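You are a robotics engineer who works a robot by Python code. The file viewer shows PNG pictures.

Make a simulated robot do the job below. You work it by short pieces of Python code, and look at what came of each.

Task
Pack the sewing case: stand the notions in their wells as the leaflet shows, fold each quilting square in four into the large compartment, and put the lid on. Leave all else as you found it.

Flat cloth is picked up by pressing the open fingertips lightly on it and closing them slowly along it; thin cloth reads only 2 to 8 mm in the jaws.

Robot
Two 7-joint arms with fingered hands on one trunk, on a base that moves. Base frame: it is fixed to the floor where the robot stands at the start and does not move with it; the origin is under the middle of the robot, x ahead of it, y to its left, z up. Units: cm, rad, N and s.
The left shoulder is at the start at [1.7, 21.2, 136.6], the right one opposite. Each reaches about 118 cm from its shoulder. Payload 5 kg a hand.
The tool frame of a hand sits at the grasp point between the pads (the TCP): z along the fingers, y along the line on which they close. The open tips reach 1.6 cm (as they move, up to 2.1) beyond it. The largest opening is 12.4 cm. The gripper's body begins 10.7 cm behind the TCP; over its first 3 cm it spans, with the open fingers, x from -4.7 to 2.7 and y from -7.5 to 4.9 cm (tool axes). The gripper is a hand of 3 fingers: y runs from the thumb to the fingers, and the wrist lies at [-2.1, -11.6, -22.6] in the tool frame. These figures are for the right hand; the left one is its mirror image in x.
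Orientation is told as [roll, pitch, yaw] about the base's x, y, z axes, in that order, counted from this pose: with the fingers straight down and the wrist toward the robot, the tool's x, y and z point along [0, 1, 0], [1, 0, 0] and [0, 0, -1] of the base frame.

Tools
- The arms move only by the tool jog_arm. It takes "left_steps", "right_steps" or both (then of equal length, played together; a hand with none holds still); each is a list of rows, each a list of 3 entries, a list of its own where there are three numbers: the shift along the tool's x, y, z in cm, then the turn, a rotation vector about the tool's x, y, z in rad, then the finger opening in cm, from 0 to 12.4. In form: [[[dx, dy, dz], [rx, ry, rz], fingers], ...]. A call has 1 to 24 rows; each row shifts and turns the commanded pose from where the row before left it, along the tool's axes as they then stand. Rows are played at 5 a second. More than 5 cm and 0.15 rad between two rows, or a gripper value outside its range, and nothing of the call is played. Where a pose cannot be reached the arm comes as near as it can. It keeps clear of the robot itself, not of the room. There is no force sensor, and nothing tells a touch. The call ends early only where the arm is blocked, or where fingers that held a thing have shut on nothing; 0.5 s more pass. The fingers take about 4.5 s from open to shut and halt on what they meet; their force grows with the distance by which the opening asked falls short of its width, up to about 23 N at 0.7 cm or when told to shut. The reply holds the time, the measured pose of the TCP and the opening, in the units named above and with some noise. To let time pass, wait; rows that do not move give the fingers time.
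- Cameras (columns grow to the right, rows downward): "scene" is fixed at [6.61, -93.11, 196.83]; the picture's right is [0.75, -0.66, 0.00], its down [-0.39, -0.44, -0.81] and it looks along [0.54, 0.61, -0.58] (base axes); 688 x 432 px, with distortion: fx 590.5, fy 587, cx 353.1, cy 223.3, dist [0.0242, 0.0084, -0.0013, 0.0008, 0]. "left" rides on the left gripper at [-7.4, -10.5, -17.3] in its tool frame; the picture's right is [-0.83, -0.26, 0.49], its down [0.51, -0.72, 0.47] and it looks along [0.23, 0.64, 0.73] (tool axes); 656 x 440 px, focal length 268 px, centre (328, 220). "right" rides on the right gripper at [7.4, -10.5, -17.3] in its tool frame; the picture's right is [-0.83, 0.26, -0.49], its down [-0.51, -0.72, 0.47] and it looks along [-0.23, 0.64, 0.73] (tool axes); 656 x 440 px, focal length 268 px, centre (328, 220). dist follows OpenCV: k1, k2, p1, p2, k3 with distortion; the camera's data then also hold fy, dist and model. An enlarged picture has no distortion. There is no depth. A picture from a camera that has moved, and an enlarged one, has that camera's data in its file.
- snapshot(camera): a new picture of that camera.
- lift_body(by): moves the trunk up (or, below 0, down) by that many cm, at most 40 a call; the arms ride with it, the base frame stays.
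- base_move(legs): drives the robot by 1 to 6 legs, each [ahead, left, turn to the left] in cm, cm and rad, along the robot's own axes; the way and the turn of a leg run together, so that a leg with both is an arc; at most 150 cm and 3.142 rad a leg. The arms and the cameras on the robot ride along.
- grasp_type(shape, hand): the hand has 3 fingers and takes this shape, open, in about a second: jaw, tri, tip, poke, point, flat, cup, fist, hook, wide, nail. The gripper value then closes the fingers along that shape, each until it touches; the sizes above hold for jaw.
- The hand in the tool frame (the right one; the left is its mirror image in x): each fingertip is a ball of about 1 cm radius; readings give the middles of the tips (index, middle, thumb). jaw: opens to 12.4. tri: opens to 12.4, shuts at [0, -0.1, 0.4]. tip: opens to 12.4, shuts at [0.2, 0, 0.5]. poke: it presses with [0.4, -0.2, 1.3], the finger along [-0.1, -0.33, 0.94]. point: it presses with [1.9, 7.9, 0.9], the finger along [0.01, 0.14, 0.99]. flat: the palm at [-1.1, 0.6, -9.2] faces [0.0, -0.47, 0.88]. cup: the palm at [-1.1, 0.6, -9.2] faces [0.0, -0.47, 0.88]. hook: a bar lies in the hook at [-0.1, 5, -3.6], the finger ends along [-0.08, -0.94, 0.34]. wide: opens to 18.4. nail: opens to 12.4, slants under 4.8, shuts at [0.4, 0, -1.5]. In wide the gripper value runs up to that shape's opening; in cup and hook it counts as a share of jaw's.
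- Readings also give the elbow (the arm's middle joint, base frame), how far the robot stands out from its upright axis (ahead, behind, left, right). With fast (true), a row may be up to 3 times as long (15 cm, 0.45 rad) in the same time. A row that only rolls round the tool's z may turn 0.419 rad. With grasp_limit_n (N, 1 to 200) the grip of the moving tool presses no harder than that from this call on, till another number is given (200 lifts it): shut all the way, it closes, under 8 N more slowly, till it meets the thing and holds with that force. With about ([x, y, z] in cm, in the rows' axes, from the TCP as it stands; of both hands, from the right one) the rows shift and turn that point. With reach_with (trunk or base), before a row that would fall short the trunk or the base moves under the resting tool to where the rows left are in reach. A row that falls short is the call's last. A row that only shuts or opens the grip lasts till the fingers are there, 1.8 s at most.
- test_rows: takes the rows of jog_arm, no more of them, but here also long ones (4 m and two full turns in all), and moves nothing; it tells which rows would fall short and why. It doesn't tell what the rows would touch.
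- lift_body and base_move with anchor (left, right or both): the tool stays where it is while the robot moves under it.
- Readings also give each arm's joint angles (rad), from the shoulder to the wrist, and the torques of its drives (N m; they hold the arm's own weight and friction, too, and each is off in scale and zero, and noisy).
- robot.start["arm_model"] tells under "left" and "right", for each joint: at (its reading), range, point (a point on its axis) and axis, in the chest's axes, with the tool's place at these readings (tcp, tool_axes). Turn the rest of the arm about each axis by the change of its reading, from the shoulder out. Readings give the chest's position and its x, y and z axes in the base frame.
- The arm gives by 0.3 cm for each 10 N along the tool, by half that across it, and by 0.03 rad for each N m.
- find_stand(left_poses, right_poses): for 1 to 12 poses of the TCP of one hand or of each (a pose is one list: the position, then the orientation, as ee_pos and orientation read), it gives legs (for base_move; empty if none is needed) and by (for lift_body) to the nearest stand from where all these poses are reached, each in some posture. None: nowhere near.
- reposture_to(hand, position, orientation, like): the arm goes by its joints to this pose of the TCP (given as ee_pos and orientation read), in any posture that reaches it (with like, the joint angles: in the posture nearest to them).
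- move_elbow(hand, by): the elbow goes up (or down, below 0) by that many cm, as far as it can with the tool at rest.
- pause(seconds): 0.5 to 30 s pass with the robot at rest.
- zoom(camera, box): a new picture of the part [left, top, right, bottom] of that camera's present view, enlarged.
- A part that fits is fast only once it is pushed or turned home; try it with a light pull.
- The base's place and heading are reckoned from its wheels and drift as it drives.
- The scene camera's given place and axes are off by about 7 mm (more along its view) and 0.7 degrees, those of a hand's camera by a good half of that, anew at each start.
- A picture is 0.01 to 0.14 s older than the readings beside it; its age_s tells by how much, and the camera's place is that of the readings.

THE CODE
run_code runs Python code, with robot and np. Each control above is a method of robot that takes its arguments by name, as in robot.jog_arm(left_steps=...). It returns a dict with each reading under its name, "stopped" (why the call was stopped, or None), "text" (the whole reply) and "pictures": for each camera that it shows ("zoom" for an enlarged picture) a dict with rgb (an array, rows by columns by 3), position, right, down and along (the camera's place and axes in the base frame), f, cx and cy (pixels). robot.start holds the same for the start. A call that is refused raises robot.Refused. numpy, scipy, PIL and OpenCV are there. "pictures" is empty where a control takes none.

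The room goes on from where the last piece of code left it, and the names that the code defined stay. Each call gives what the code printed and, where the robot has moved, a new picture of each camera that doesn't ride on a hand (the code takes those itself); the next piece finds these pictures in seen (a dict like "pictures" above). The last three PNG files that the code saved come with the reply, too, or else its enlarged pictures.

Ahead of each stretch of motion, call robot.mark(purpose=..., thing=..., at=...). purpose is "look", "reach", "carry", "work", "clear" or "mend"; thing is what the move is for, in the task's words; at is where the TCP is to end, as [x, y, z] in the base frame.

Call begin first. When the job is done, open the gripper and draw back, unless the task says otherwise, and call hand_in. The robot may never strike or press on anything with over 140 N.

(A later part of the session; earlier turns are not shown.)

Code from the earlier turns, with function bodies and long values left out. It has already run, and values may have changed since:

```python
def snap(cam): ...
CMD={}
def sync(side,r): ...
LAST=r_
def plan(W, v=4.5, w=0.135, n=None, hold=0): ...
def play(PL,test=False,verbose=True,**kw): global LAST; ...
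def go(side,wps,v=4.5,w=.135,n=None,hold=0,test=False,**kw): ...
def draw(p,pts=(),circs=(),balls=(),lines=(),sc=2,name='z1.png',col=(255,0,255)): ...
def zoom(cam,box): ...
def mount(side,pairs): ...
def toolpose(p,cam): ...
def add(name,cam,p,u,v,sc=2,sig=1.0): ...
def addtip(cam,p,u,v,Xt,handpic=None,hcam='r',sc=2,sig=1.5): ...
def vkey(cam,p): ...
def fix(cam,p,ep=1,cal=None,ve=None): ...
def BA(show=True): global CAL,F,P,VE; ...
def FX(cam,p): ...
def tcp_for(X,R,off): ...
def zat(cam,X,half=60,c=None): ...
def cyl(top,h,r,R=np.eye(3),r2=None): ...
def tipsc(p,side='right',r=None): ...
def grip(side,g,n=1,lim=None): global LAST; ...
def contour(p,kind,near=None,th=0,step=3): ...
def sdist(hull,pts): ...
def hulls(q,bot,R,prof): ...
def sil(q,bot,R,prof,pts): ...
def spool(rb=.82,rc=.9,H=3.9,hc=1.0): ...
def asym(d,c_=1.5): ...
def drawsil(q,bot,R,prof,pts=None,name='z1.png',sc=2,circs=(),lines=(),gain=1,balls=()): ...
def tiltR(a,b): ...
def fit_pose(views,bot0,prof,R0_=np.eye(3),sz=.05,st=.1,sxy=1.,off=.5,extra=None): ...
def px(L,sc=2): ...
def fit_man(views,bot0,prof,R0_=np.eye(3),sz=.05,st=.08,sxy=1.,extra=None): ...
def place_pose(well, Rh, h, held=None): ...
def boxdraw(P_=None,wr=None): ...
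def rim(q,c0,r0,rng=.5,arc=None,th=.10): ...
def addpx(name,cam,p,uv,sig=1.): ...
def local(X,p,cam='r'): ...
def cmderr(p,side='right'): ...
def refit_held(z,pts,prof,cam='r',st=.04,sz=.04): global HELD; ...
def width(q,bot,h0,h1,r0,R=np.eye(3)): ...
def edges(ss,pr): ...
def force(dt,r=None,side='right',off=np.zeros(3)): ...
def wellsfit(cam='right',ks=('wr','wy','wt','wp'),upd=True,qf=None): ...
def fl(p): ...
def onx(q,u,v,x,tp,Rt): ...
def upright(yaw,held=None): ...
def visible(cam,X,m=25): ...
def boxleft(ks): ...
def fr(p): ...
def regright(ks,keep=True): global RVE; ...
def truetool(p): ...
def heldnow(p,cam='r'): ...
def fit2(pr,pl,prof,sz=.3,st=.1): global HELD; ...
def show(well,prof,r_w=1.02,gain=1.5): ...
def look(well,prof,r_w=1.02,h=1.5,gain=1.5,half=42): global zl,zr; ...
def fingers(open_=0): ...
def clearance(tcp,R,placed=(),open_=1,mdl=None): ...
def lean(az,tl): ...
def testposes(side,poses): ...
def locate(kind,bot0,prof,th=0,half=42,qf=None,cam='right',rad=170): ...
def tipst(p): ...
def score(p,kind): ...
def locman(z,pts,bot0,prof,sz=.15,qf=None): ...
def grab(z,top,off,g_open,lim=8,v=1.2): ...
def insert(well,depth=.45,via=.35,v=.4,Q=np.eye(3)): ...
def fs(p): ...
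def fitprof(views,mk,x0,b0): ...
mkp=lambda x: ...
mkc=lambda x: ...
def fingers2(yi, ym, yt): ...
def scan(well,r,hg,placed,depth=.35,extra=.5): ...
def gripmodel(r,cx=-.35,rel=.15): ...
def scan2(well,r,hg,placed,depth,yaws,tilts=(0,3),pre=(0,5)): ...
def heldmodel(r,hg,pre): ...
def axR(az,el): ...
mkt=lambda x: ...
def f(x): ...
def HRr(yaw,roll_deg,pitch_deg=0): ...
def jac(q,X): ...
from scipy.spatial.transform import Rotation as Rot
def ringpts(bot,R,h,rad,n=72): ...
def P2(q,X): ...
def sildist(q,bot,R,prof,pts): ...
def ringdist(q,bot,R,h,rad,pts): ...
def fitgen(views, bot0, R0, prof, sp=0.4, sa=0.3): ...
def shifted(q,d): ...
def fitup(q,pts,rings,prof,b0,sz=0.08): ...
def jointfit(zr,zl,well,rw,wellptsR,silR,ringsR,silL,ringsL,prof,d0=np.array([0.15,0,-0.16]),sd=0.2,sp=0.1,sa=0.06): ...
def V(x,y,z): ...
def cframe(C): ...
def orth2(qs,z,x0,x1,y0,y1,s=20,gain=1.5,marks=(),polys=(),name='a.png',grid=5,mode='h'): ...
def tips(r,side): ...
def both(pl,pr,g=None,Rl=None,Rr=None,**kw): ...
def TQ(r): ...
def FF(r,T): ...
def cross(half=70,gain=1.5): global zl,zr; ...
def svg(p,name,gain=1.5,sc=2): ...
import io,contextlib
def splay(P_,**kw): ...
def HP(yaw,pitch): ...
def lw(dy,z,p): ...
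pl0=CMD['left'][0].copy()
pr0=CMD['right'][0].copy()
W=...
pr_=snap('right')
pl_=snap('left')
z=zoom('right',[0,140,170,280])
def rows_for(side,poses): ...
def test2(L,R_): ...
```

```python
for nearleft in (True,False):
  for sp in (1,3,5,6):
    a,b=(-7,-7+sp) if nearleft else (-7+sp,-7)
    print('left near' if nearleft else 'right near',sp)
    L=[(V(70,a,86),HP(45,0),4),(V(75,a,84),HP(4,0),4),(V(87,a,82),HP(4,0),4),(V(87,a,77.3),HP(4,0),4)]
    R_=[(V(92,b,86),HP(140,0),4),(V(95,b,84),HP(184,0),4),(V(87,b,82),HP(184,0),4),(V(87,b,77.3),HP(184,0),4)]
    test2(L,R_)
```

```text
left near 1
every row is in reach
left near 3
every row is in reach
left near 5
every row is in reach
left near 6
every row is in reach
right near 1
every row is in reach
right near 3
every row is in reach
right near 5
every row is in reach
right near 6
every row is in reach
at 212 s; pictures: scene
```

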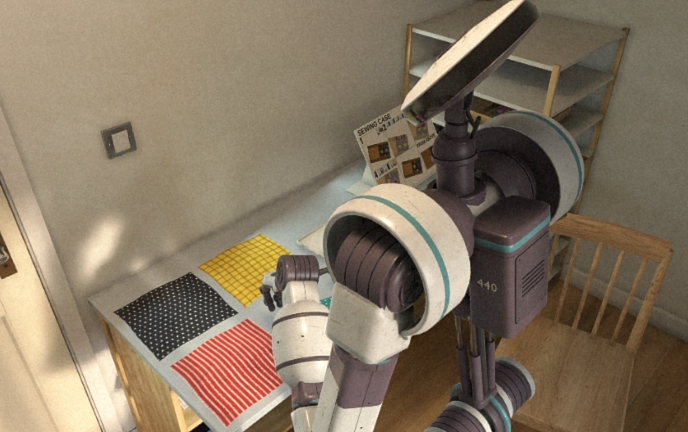

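```python
ZL,ZR=77.10,76.98   # commanded heights for a light press on one layer
tl=V(70.7,4.35,ZL); tr=V(90.65,2.4,ZR)
robot.mark(purpose='mend',thing='teal quilting square',at=tr.round(1).tolist())
RL=HP(80,0); RR=HP(88,0)
W={'left':[(tl+V(0,0,2.5),RL,4.0),(tl+V(0,0,0.8),RL,4.0)],'right':[(tr+V(0,0,2.5),RR,4.0),(tr+V(0,0,0.8),RR,4.0)]}
r,ok=splay(plan(W,v=[2.2,1.0])); TB=TQ(r)
r,ok=splay(plan({'left':[(tl,RL,4.0)],'right':[(tr,RR,4.0)]},v=0.4)); print(FF(r,TB),r['left_fingertips'],r['right_fingertips'])
def shot(x0=61,x1=95,y0=-12,y1=13,z=76.0,s=20,name='c.png',raw=True,**kw):
    global pl_,pr_
    pr_=snap('right'); pl_=snap('left')
    if raw: svg(pr_,'a.png'); svg(pl_,'b.png')
    orth2([fix('l',pl_),fix('r',pr_)],z,x0,x1,y0,y1,s=s,name=name,marks=tips(LAST,'left')+tips(LAST,'right'),**kw)
shot(raw=False,name='d.png')
r,ok=splay(plan({'left':[(tl,RL,0)],'right':[(tr,RR,0)]},n=4,hold=1)); print(FF(r,TB),r['left_fingertips'],r['right_fingertips'])
cross(half=90); shot(raw=False)
```

```text
left t 213.3 pos [70.67, 4.34, 77.68] err [-0.03 -0.01 -0.22] rot err [0.001, -0.005, 0.004] open 4.2 elbow [44.7, -44.01, 90.1] chest z 136.93
right t 213.3 pos [90.67, 2.51, 77.91] err [0.02 0.11 0.13] rot err [-0.002, -0.002, -0.002] open 3.98 elbow [130.71, -31.2, 102.01] chest z 136.93
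left t 214.2 pos [70.68, 4.3, 77.35] err [-0.02 -0.05  0.25] rot err [0.001, -0.007, 0.004] open 4.2 elbow [44.79, -44.1, 90.09] chest z 136.94
right t 214.2 pos [90.61, 2.44, 77.42] err [-0.04  0.04  0.44] rot err [-0.005, 0.0, 0.0] open 4.03 elbow [130.6, -31.29, 101.89] chest z 136.94
{'left': array([-0.9, -1.1,  8.1]), 'right': array([ 0.6, -1.9, 10.8])} [[-0.87, 3.05, 0.4], [1.47, 2.84, 0.48], [0.04, -2.98, 0.29]] [[0.96, 2.97, 0.48], [-1.57, 2.95, 0.55], [0.02, -2.98, 0.46]]
left t 217.2 pos [70.66, 4.33, 77.2] err [-0.04 -0.02  0.1 ] rot err [0.004, -0.008, 0.004] open 0.57 elbow [44.79, -44.19, 90.1] chest z 136.94
right t 217.2 pos [90.67, 2.5, 77.26] err [0.02 0.1  0.28] rot err [-0.0, -0.002, -0.002] open 0.5 elbow [130.61, -31.4, 101.79] chest z 136.94
{'left': array([-1.1,  0.3,  4.9]), 'right': array([-0.2,  1.7,  2.3])} [[-0.88, 0.9, 0.34], [1.56, 0.46, 0.22], [0.05, -0.29, -0.09]] [[0.8, 0.91, 0.33], [-1.49, 0.54, 0.17], [-0.12, -0.19, -0.12]]
at 218 s; pictures: scene, a.png, b.png, c.png
```

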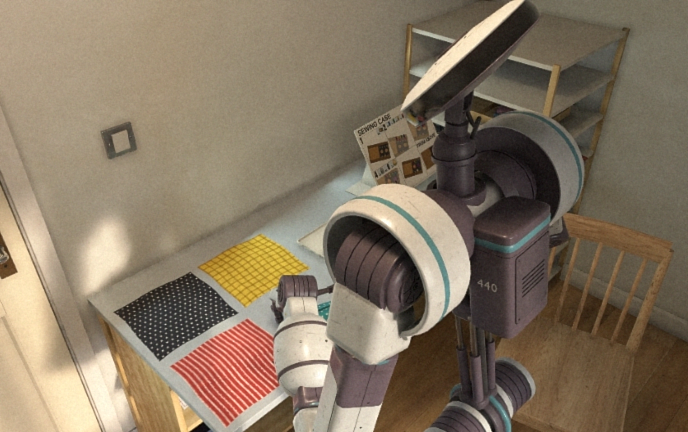

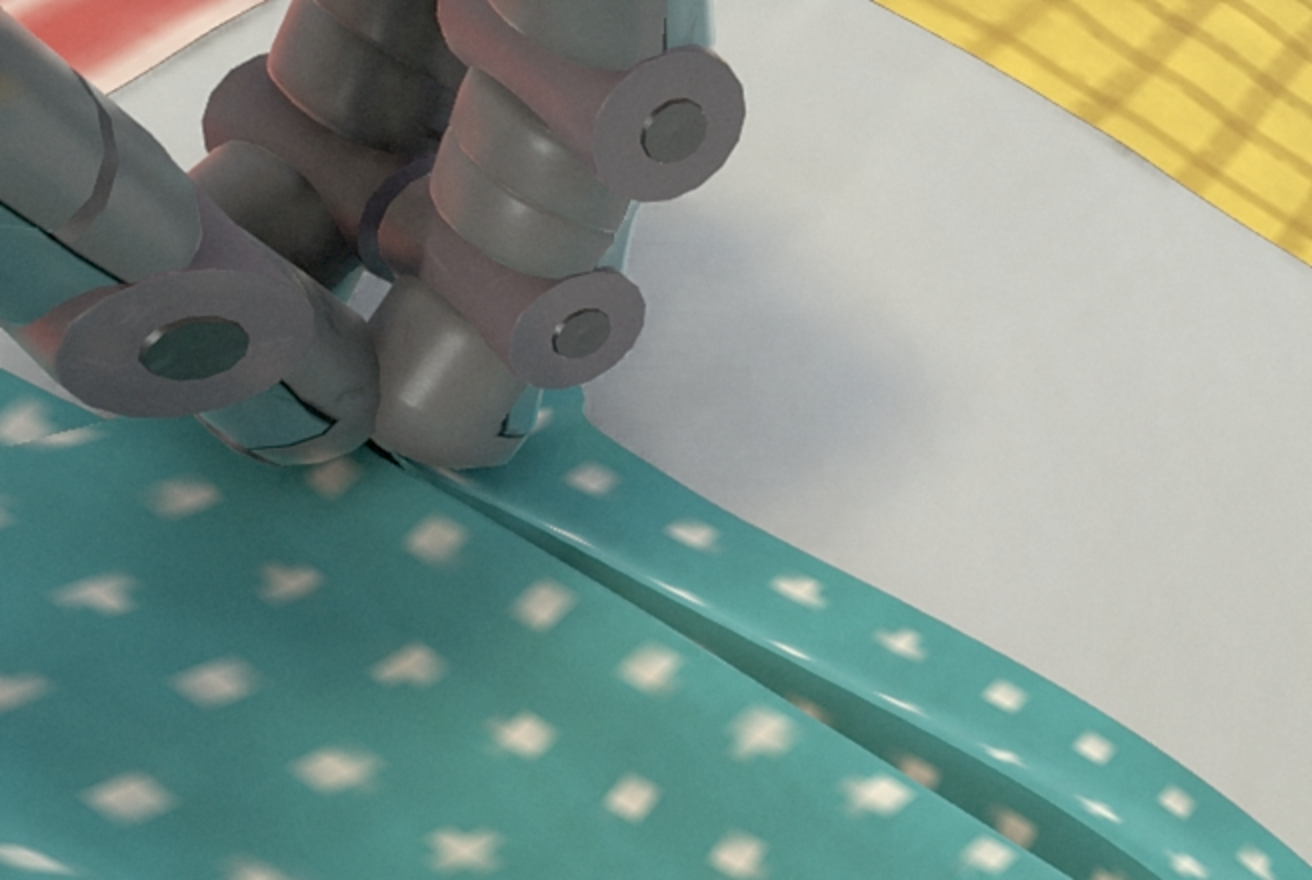

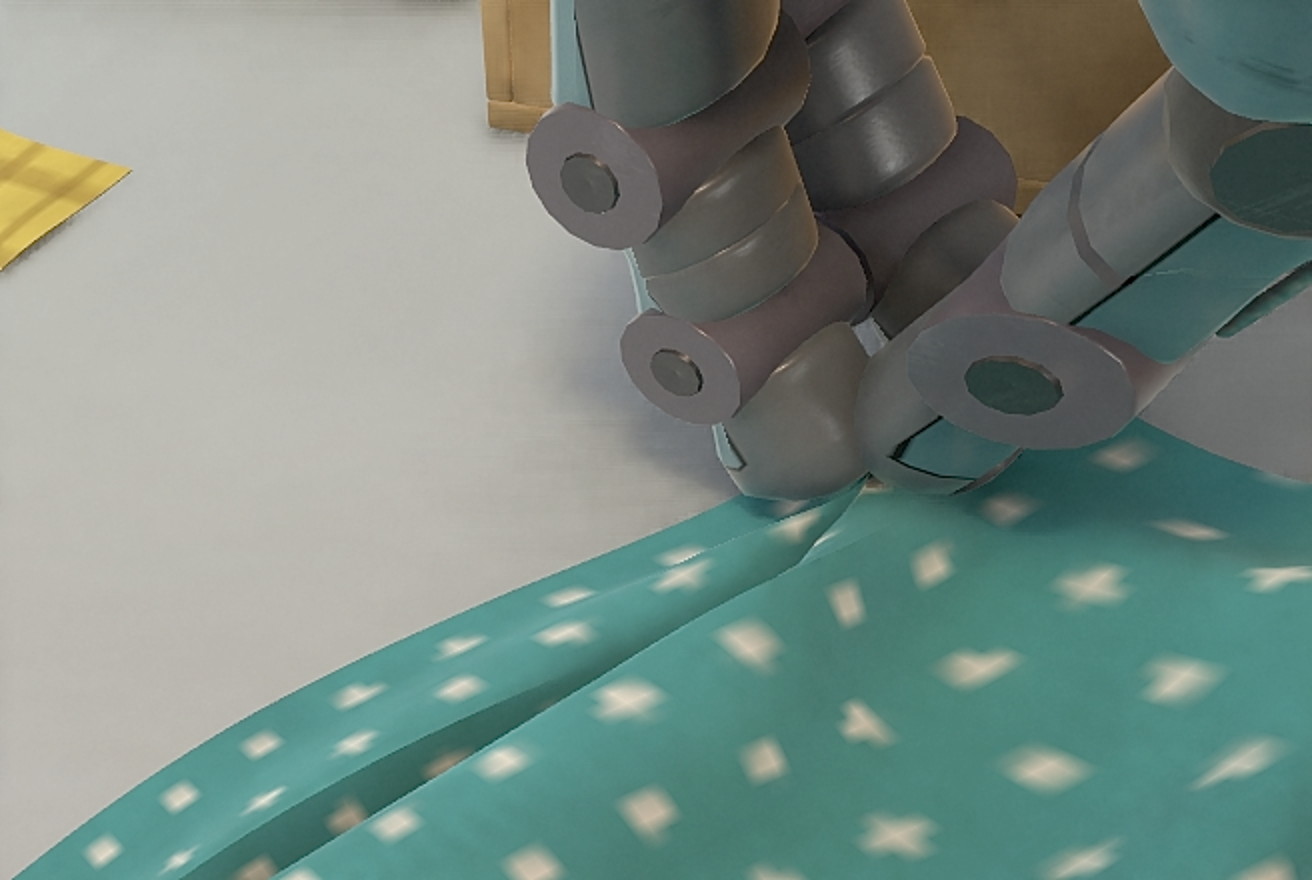

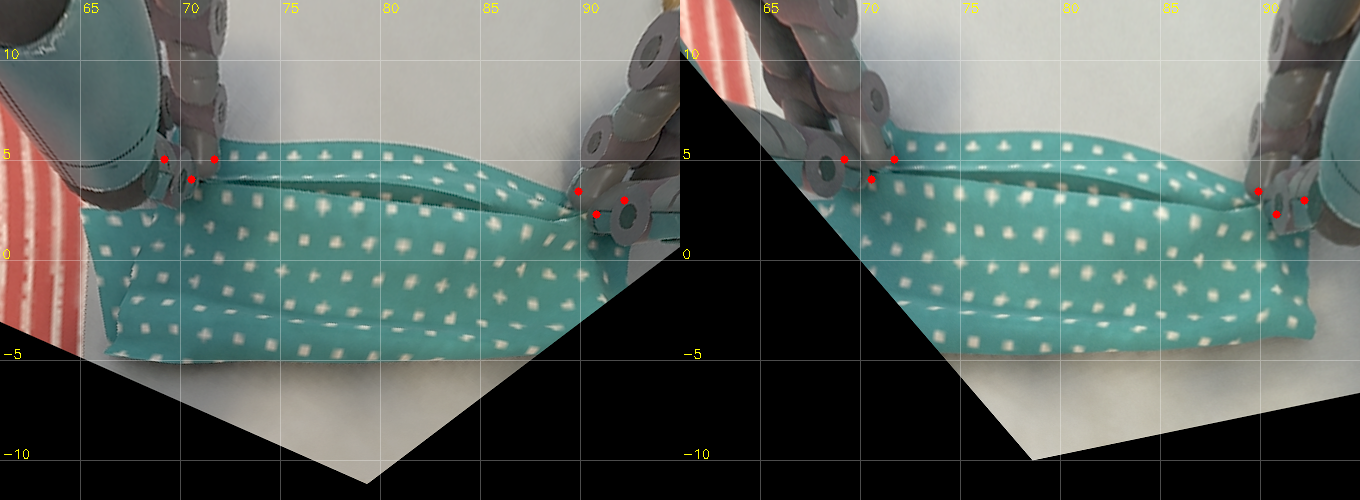

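```python
r,ok=splay(plan({'left':[(tl+V(0,-1.5,4),RL,0)],'right':[(tr+V(0,-1.5,4),RR,0)]},v=1.0)); print(r['left_fingertips'],r['right_fingertips'])
shot()
```

```text
STOP: stopped in row 6 (left hand): the held thing left the tool; the commanded pose is now the measured one {'left': ([70.65, 2.9, 80.71], 0.0), 'right': ([90.68, 1.19, 80.89], 0.1)}
[[-0.86, 0.74, 0.51], [1.52, 0.49, 0.4], [0.0, -0.58, 0.32]] [[0.86, 0.92, 0.44], [-1.6, 0.44, 0.23], [0.07, -0.13, -0.03]]
at 219 s; pictures: scene, a.png, b.png, c.png
```

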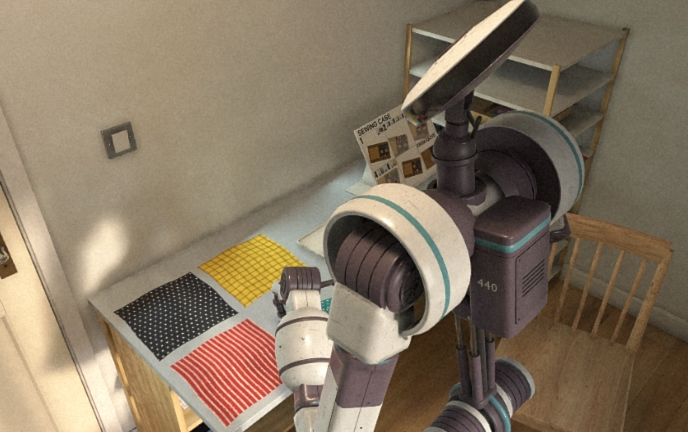

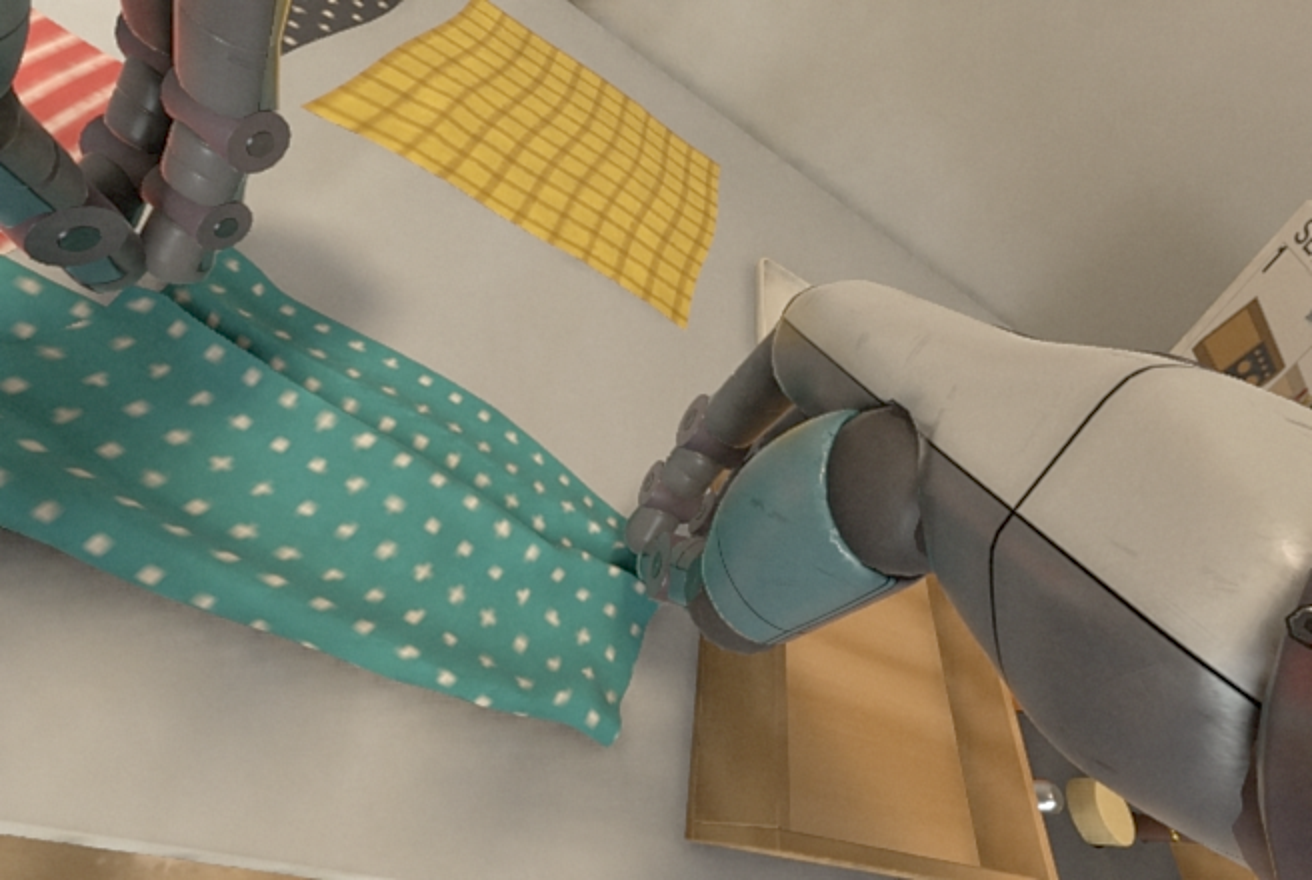

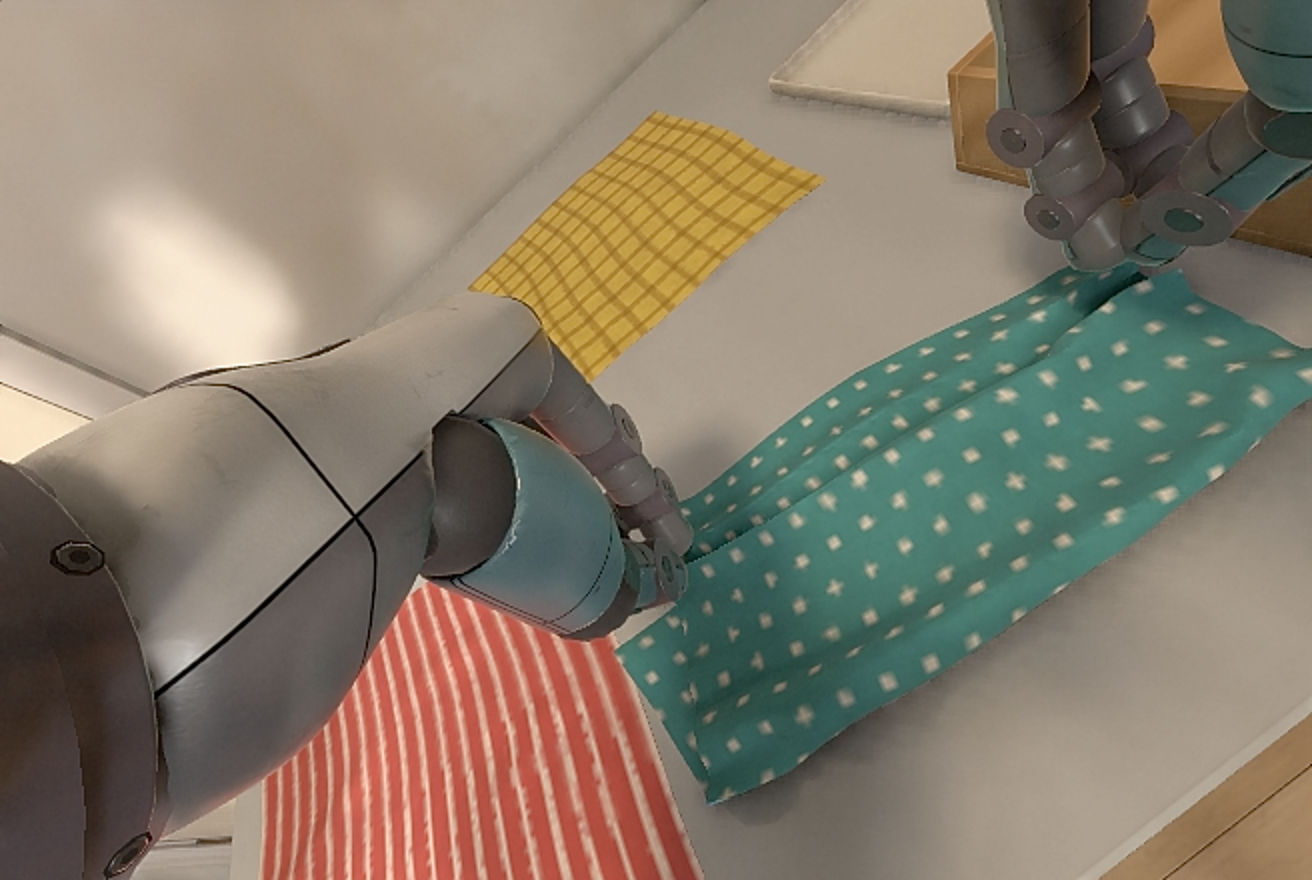

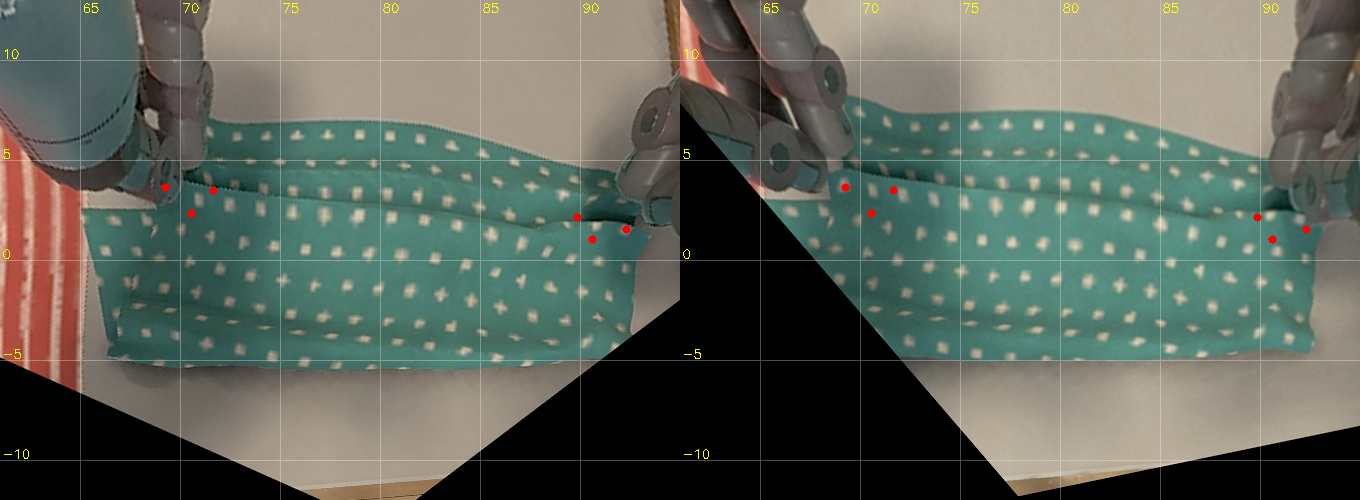

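```python
z=zoom('right',[50,110,190,205]); svg(z,'a.png',1.7)
z=zoom('left',[490,110,630,205]); svg(z,'b.png',1.7)
z=zoom('right',[170,170,330,310]); svg(z,'c.png',1.7)
```

```text
at 219 s; pictures: a.png, b.png, c.png
```

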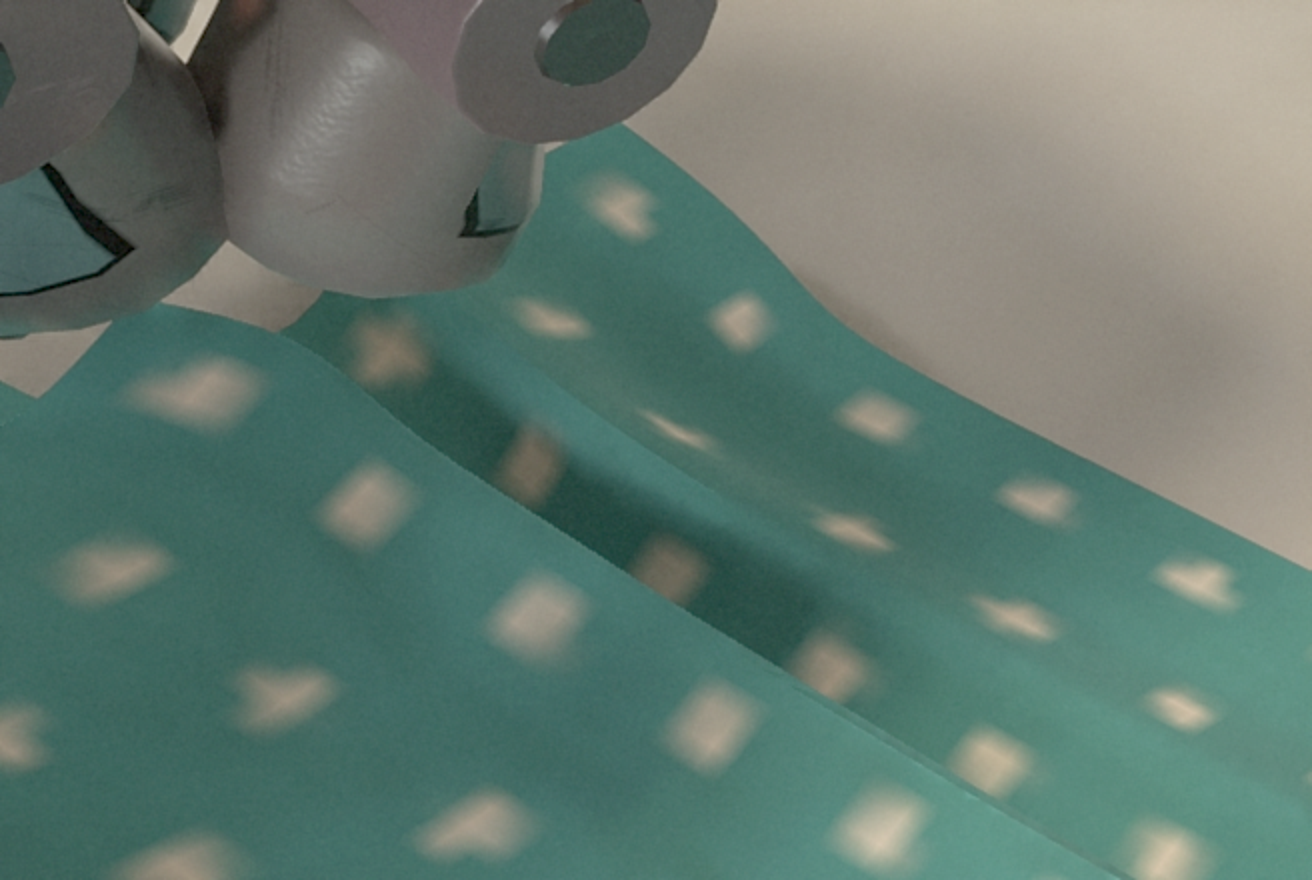

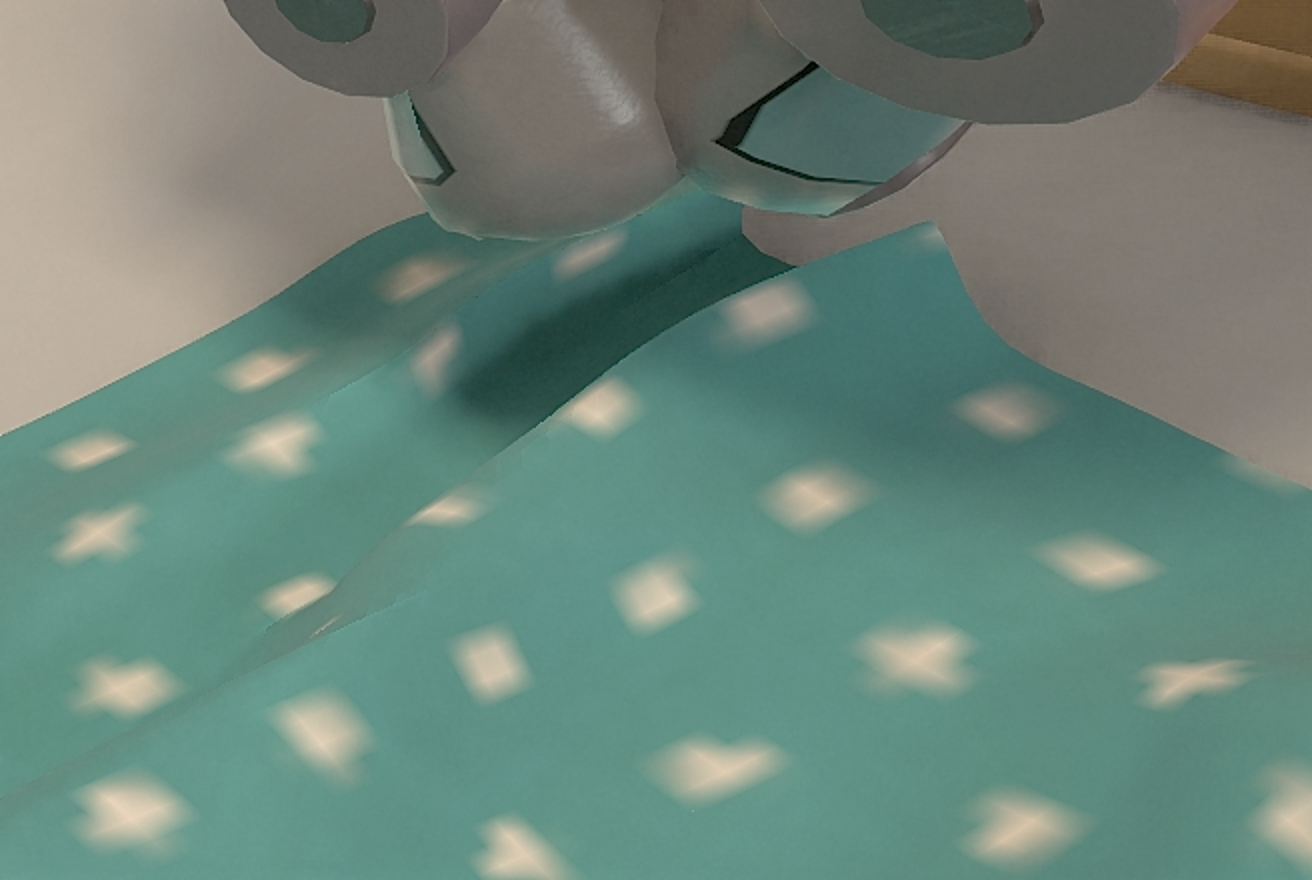

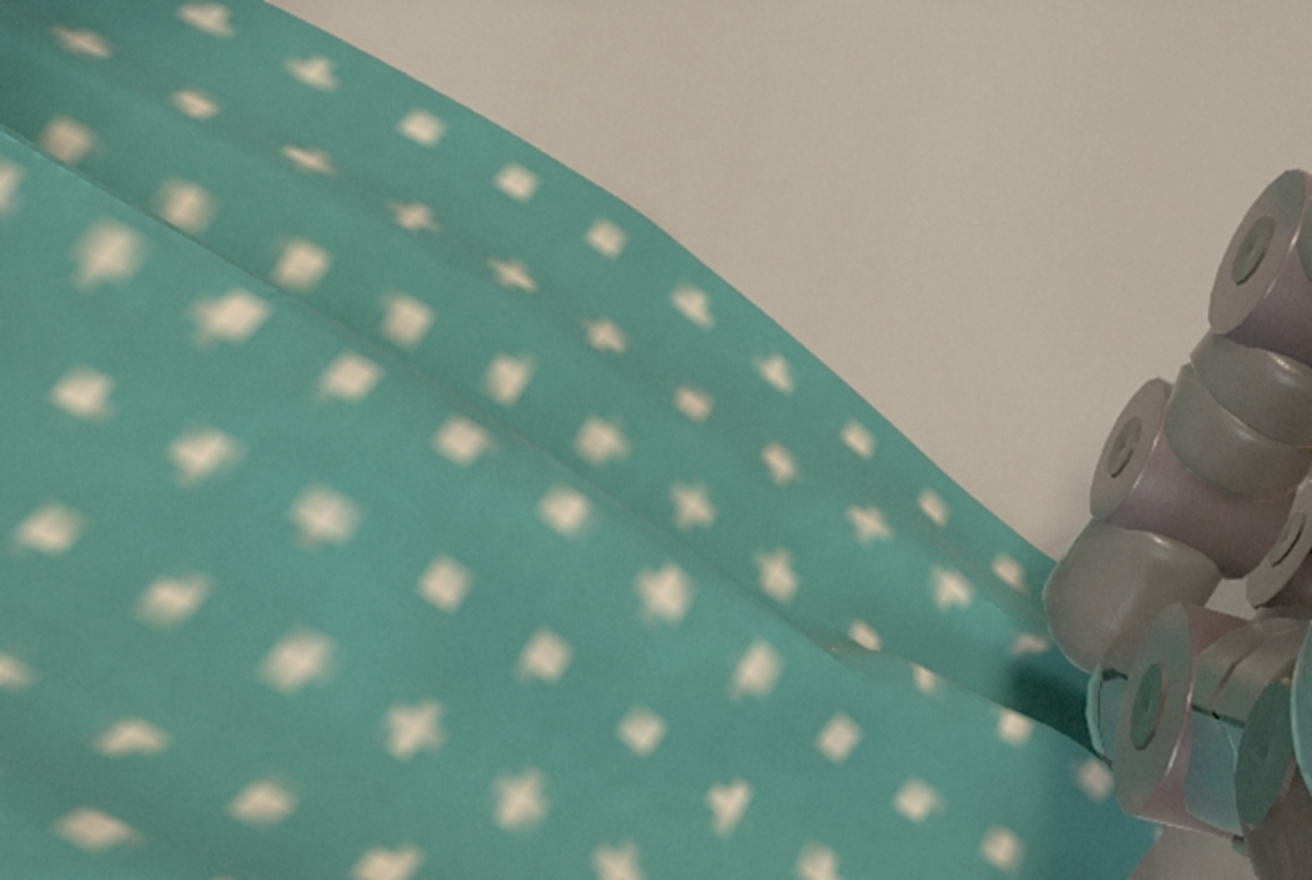

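```python
robot.mark(purpose='mend',thing='teal quilting square',at=[70.8,4.1,77.2])
r=robot.grasp_type(shape='tip',hand='left'); LAST=r; sync('left',r); print(r['left_fingertips'])
tl=V(70.8,4.1,76.98); tr=V(90.7,2.15,ZR)
W={'left':[(tl+V(0,0,2.5),RL,3.0),(tl+V(0,0,0.8),RL,3.0)],'right':[(tr+V(0,0,2.5),RR,3.0),(tr+V(0,0,0.8),RR,3.0)]}
r,ok=splay(plan({k:v[:1] for k,v in W.items()},n=14))
r,ok=splay(plan({k:v[1:] for k,v in W.items()},v=0.8,hold=1)); TB=TQ(r); print(r['left_fingertips'],r['right_fingertips'])
r,ok=splay(plan({'left':[(tl,RL,3.0)],'right':[(tr,RR,3.0)]},v=0.4)); print(FF(r,TB),r['left_fingertips'],r['right_fingertips'])
cross(half=62,gain=1.7)
```

```text
[[-0.22, 6.89, 0.42], [1.32, -0.6, -5.28], [0.11, -6.79, 0.39]]
left t 223.3 pos [70.84, 3.98, 79.4] err [ 0.04 -0.12 -0.08] rot err [-0.002, -0.003, -0.0] open 3.27 elbow [44.9, -43.7, 90.19] chest z 137.02
right t 223.3 pos [90.75, 2.45, 79.32] err [ 0.05  0.3  -0.16] rot err [-0.002, -0.002, -0.002] open 2.9 elbow [131.01, -30.92, 102.42] chest z 137.02
left t 224.6 pos [70.84, 4.01, 77.72] err [ 0.04 -0.09 -0.06] rot err [-0.002, -0.003, -0.0] open 3.1 elbow [44.92, -44.19, 90.2] chest z 137.03
right t 224.6 pos [90.74, 2.43, 77.64] err [ 0.04  0.28 -0.14] rot err [-0.002, -0.002, -0.002] open 2.9 elbow [130.7, -31.41, 101.99] chest z 137.03
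[[-0.21, 2.5, 0.51], [1.4, -0.46, -5.57], [-0.01, -2.58, 0.4]] [[0.96, 2.47, 0.47], [-1.63, 2.4, 0.57], [-0.03, -2.47, 0.36]]
left t 225.5 pos [70.85, 3.96, 77.41] err [ 0.05 -0.14  0.43] rot err [-0.001, -0.005, -0.0] open 3.15 elbow [44.9, -44.29, 90.2] chest z 137.03
right t 225.5 pos [90.72, 2.44, 77.37] err [0.02 0.29 0.39] rot err [-0.002, 0.0, -0.002] open 3.1 elbow [130.61, -31.52, 101.91] chest z 137.03
{'left': array([-1.1,  0.3,  9.1]), 'right': array([ 1.1, -0.7, 14.1])} [[-0.21, 2.5, 0.51], [1.4, -0.46, -5.57], [-0.01, -2.58, 0.4]] [[0.81, 2.38, 0.51], [-1.63, 2.4, 0.57], [-0.08, -2.64, 0.28]]
at 226 s; pictures: scene, a.png, b.png
```

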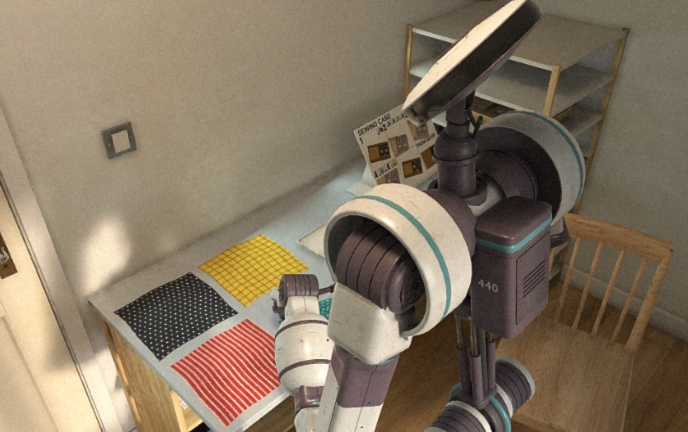

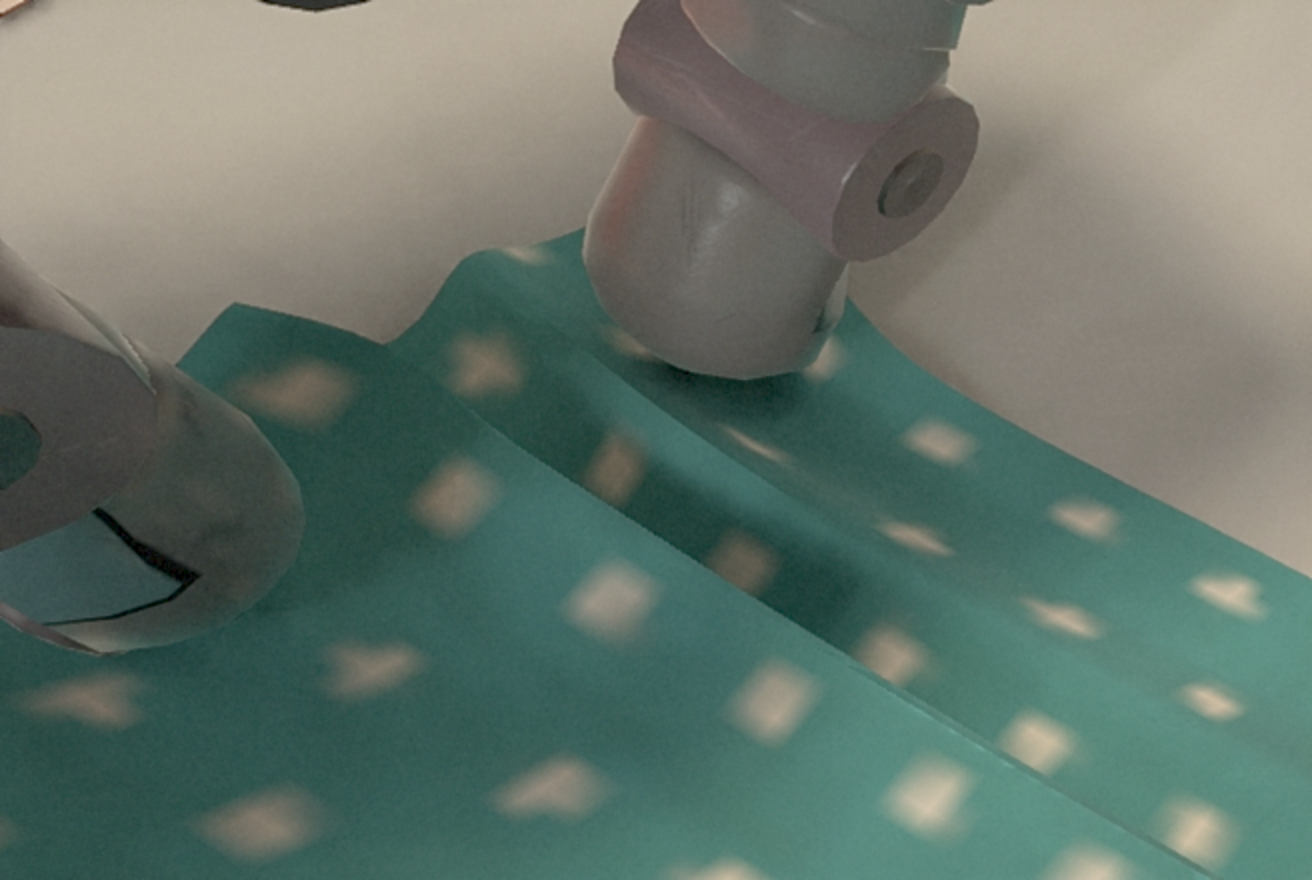

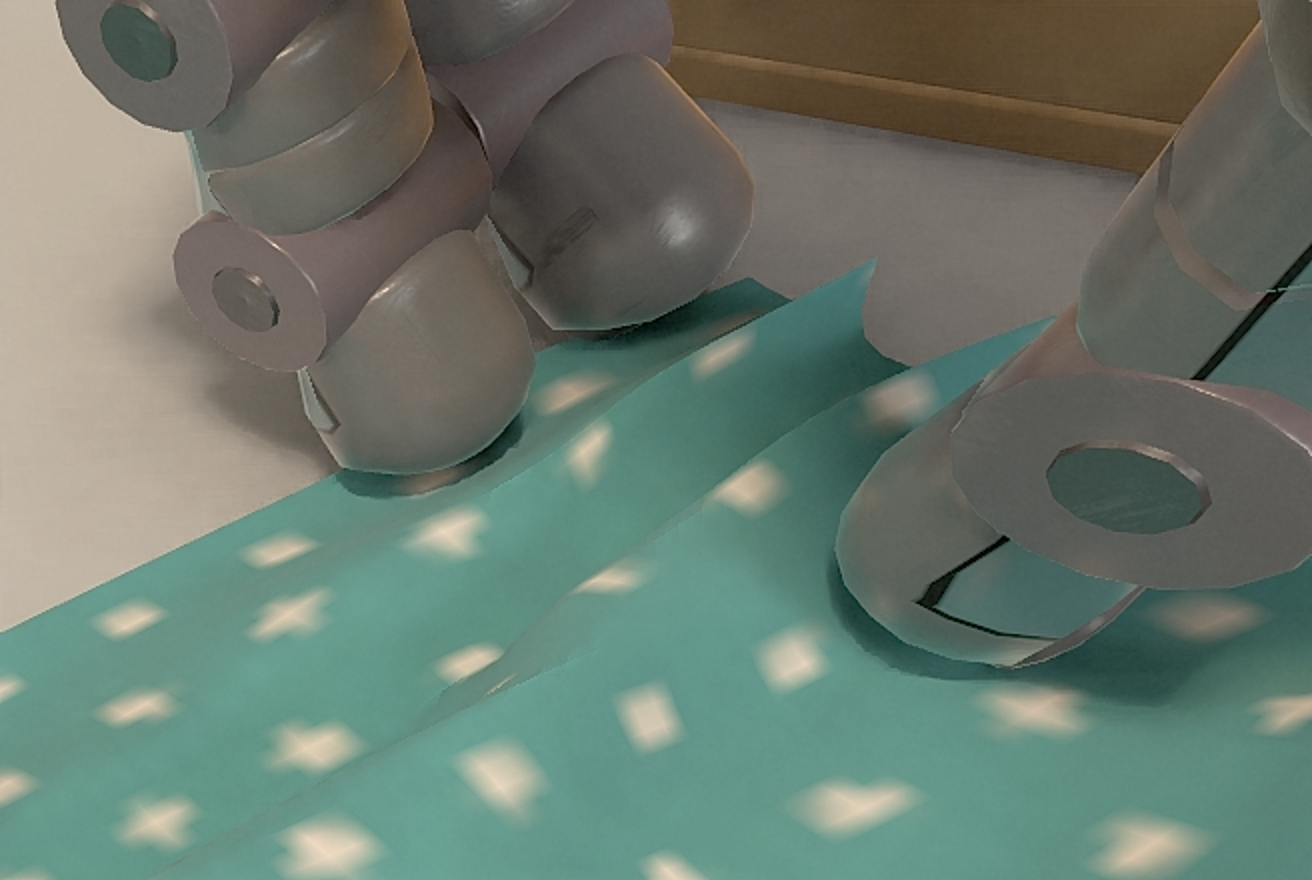

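```python
CMD['right'][0]=CMD['right'][0]+V(0,0.2,-0.3)
def splay(P_,**kw):
    buf=io.StringIO()
    try:
        with contextlib.redirect_stdout(buf): r=play(P_,**kw)
        print('\n'.join(l for l in buf.getvalue().split('\n') if l and not l.startswith('{'))); return r,True
    except RuntimeError:
        r=LAST; print('STOP:',r['stopped'],{s:(r[s+'_ee_pos'],r[s+'_opening']) for s in ('left','right')})
        for s in ('left','right'):
            if s in P_ or True:
                if r['stopped'] and ((s+' hand') in str(r['stopped']) or s in MOVED(P_)):
                    g=CMD[s][2]; sync(s,r); CMD[s][2]=g
        return r,False
P_=plan({'left':[(V(70.8,4.1,77.2),RL,2.9)],'right':[(V(90.7,2.35,77.08),RR,2.9)]},v=0.4)
print(type(P_), P_.keys() if hasattr(P_,'keys') else len(P_))
def MOVED(P_): return list(P_.keys()) if hasattr(P_,'keys') else ['left','right']
tl=V(70.8,4.1,77.2); tr=V(90.7,2.35,77.08)
r,ok=splay(plan({'left':[(tl,RL,2.9),(tl,RL,1.4)],'right':[(tr,RR,2.9),(tr,RR,1.4)]},v=0.4,n=6),grasp_limit_n=12); print(FF(r,TB),r['left_fingertips'],r['right_fingertips'])
cross(half=62,gain=1.7)
```

```text
<class 'dict'> dict_keys(['left', 'right'])
left t 228.6 pos [70.87, 3.99, 77.33] err [ 0.07 -0.11  0.13] rot err [-0.001, -0.003, -0.0] open 0.93 elbow [44.9, -44.29, 90.2] chest z 137.01
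right t 228.6 pos [90.75, 2.46, 77.35] err [0.05 0.11 0.27] rot err [-0.0, -0.002, -0.002] open 1.05 elbow [130.61, -31.52, 101.91] chest z 137.01
{'left': array([0.2, 0.5, 2.5]), 'right': array([0.1, 0.8, 3.3])} [[-0.29, 0.9, 0.44], [1.35, -0.39, -6.28], [0.03, -1.44, 0.36]] [[0.73, 1.34, 0.37], [-1.63, 1.26, 0.46], [0.0, -1.53, 0.27]]
at 229 s; pictures: scene, a.png, b.png
```

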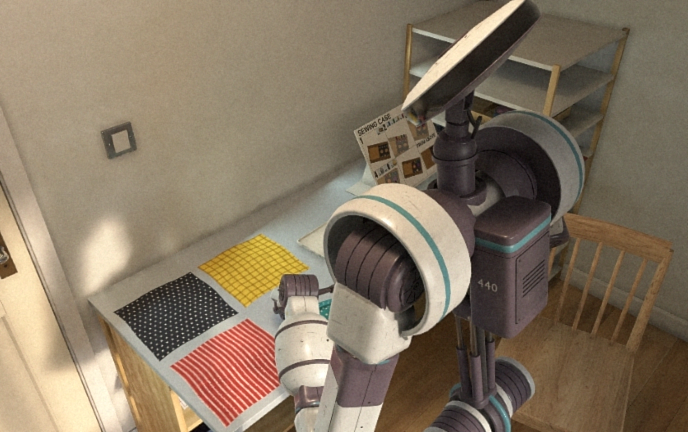

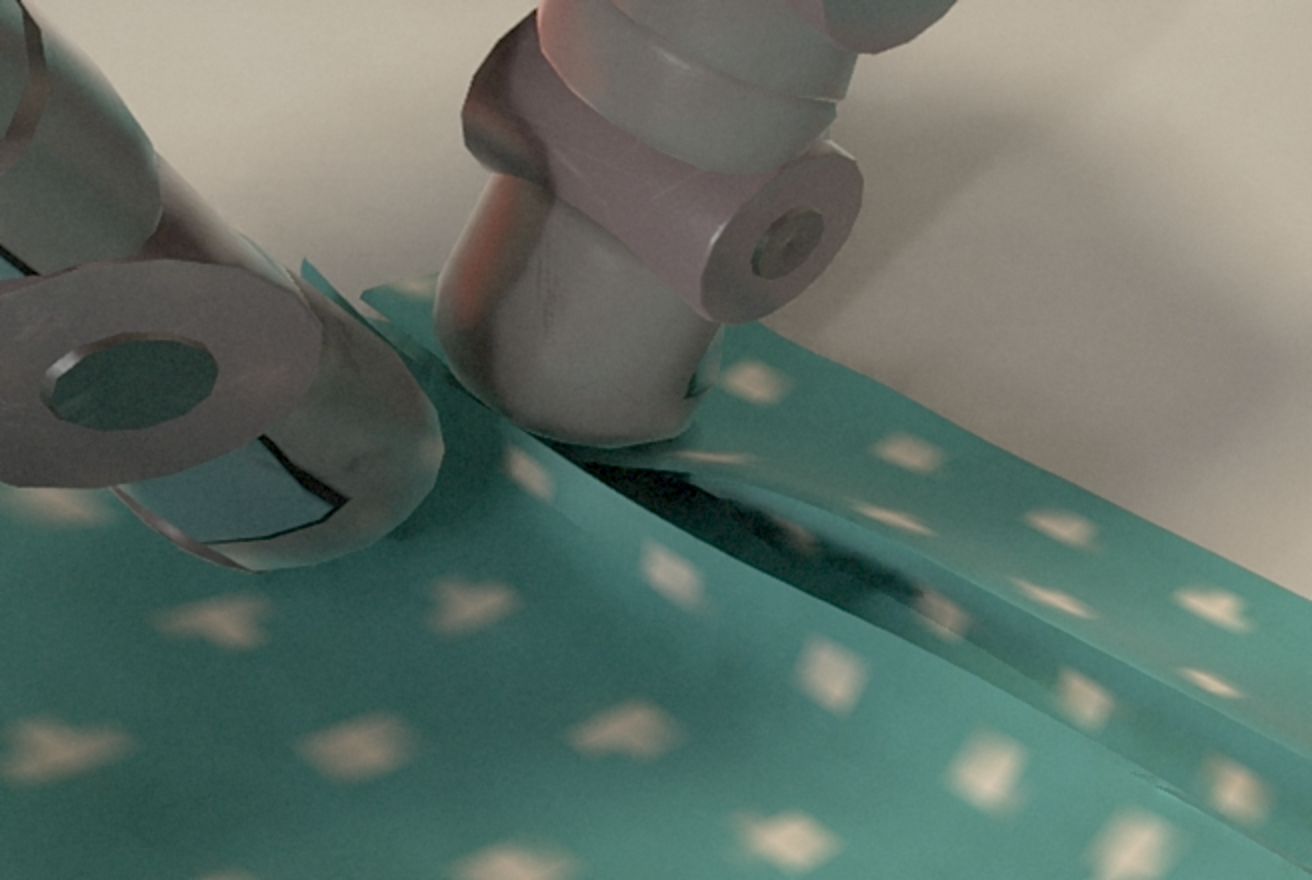

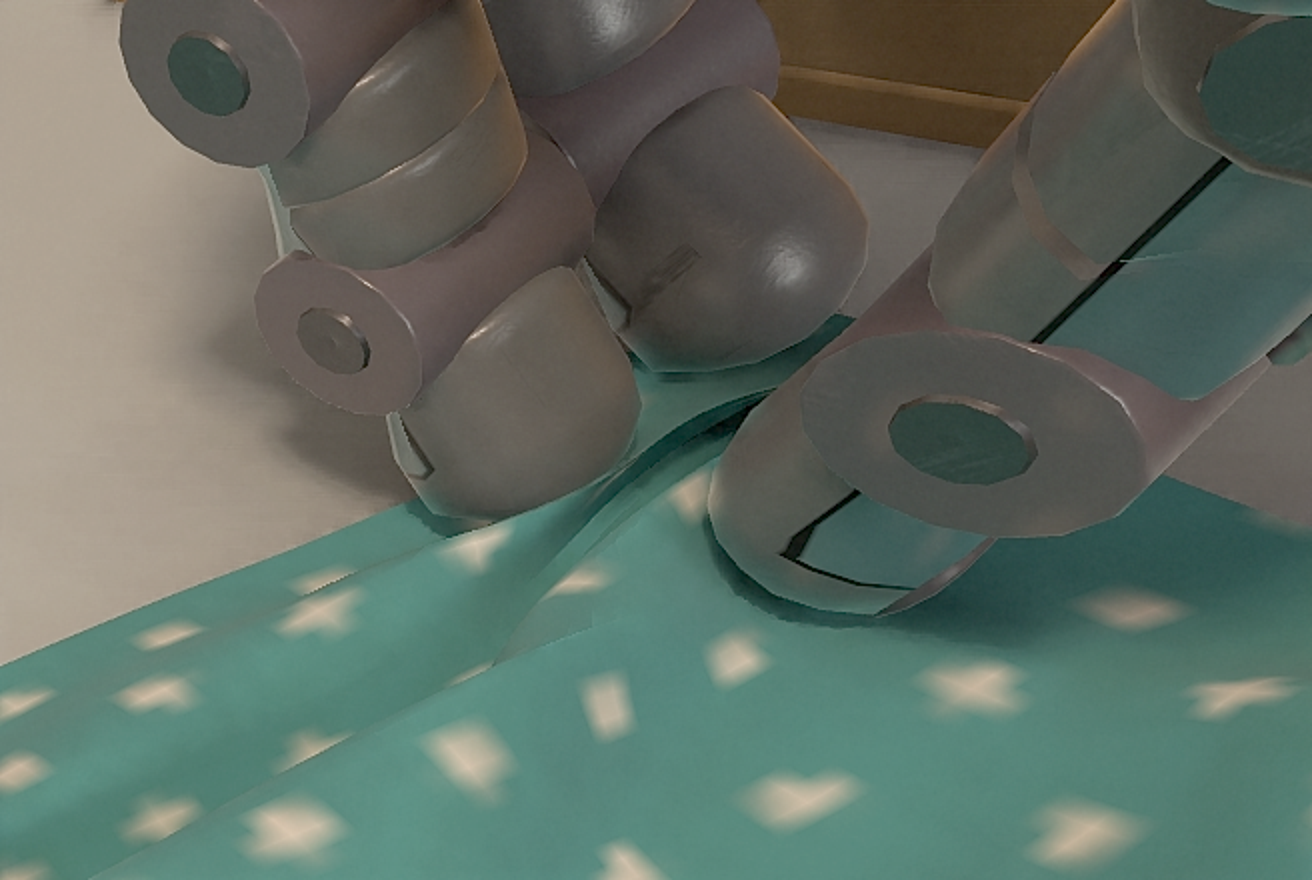

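```python
r,ok=splay(plan({'left':[(tl-V(0,0,0.05),RL,0)],'right':[(tr-V(0,0,0.05),RR,0)]},v=0.4,n=2,hold=1)); print(FF(r,TB),r['left_fingertips'],r['right_fingertips'])
pl=np.array(LAST['left_ee_pos']); zr=zat('right',pl-V(0,0,1),half=62); svg(zr,'d.png',1.7)
r,ok=splay(plan({'left':[(tl+V(0,-0.8,2.5),RL,0)],'right':[(tr+V(0,-0.8,2.5),RR,0)]},v=0.8)); print(r['left_fingertips'],r['right_fingertips'])
cross(half=80,gain=1.7)
```

```text
left t 229.9 pos [70.92, 3.99, 77.35] err [ 0.12 -0.11  0.2 ] rot err [0.001, -0.003, -0.0] open 0.15 elbow [45.0, -44.4, 90.12] chest z 137.0
right t 229.9 pos [90.75, 2.45, 77.33] err [0.05 0.1  0.3 ] rot err [0.0, 0.0, -0.002] open 0.38 elbow [130.59, -31.6, 101.91] chest z 137.0
{'left': array([ 0.5, -0.3,  4.1]), 'right': array([-0.7,  0.3,  4.5])} [[-0.35, 0.67, 0.51], [1.22, -0.29, -7.02], [0.06, -0.96, 0.28]] [[0.84, 0.81, 0.38], [-1.51, 0.68, 0.33], [0.03, -0.75, 0.2]]
left t 231.4 pos [70.81, 3.19, 79.7] err [ 0.01 -0.11  0.  ] rot err [-0.001, -0.003, -0.0] open 0.0 elbow [44.8, -44.4, 90.09] chest z 136.97
right t 231.4 pos [90.74, 1.65, 79.68] err [0.04 0.1  0.1 ] rot err [-0.002, -0.002, -0.002] open 0.33 elbow [131.31, -31.21, 102.5] chest z 136.97
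[[-0.35, 0.67, 0.51], [1.22, -0.29, -7.02], [0.02, -0.96, 0.2]] [[0.86, 0.75, 0.31], [-1.51, 0.68, 0.33], [-0.13, -0.61, 0.11]]
at 231 s; pictures: scene, d.png, a.png, b.png
```

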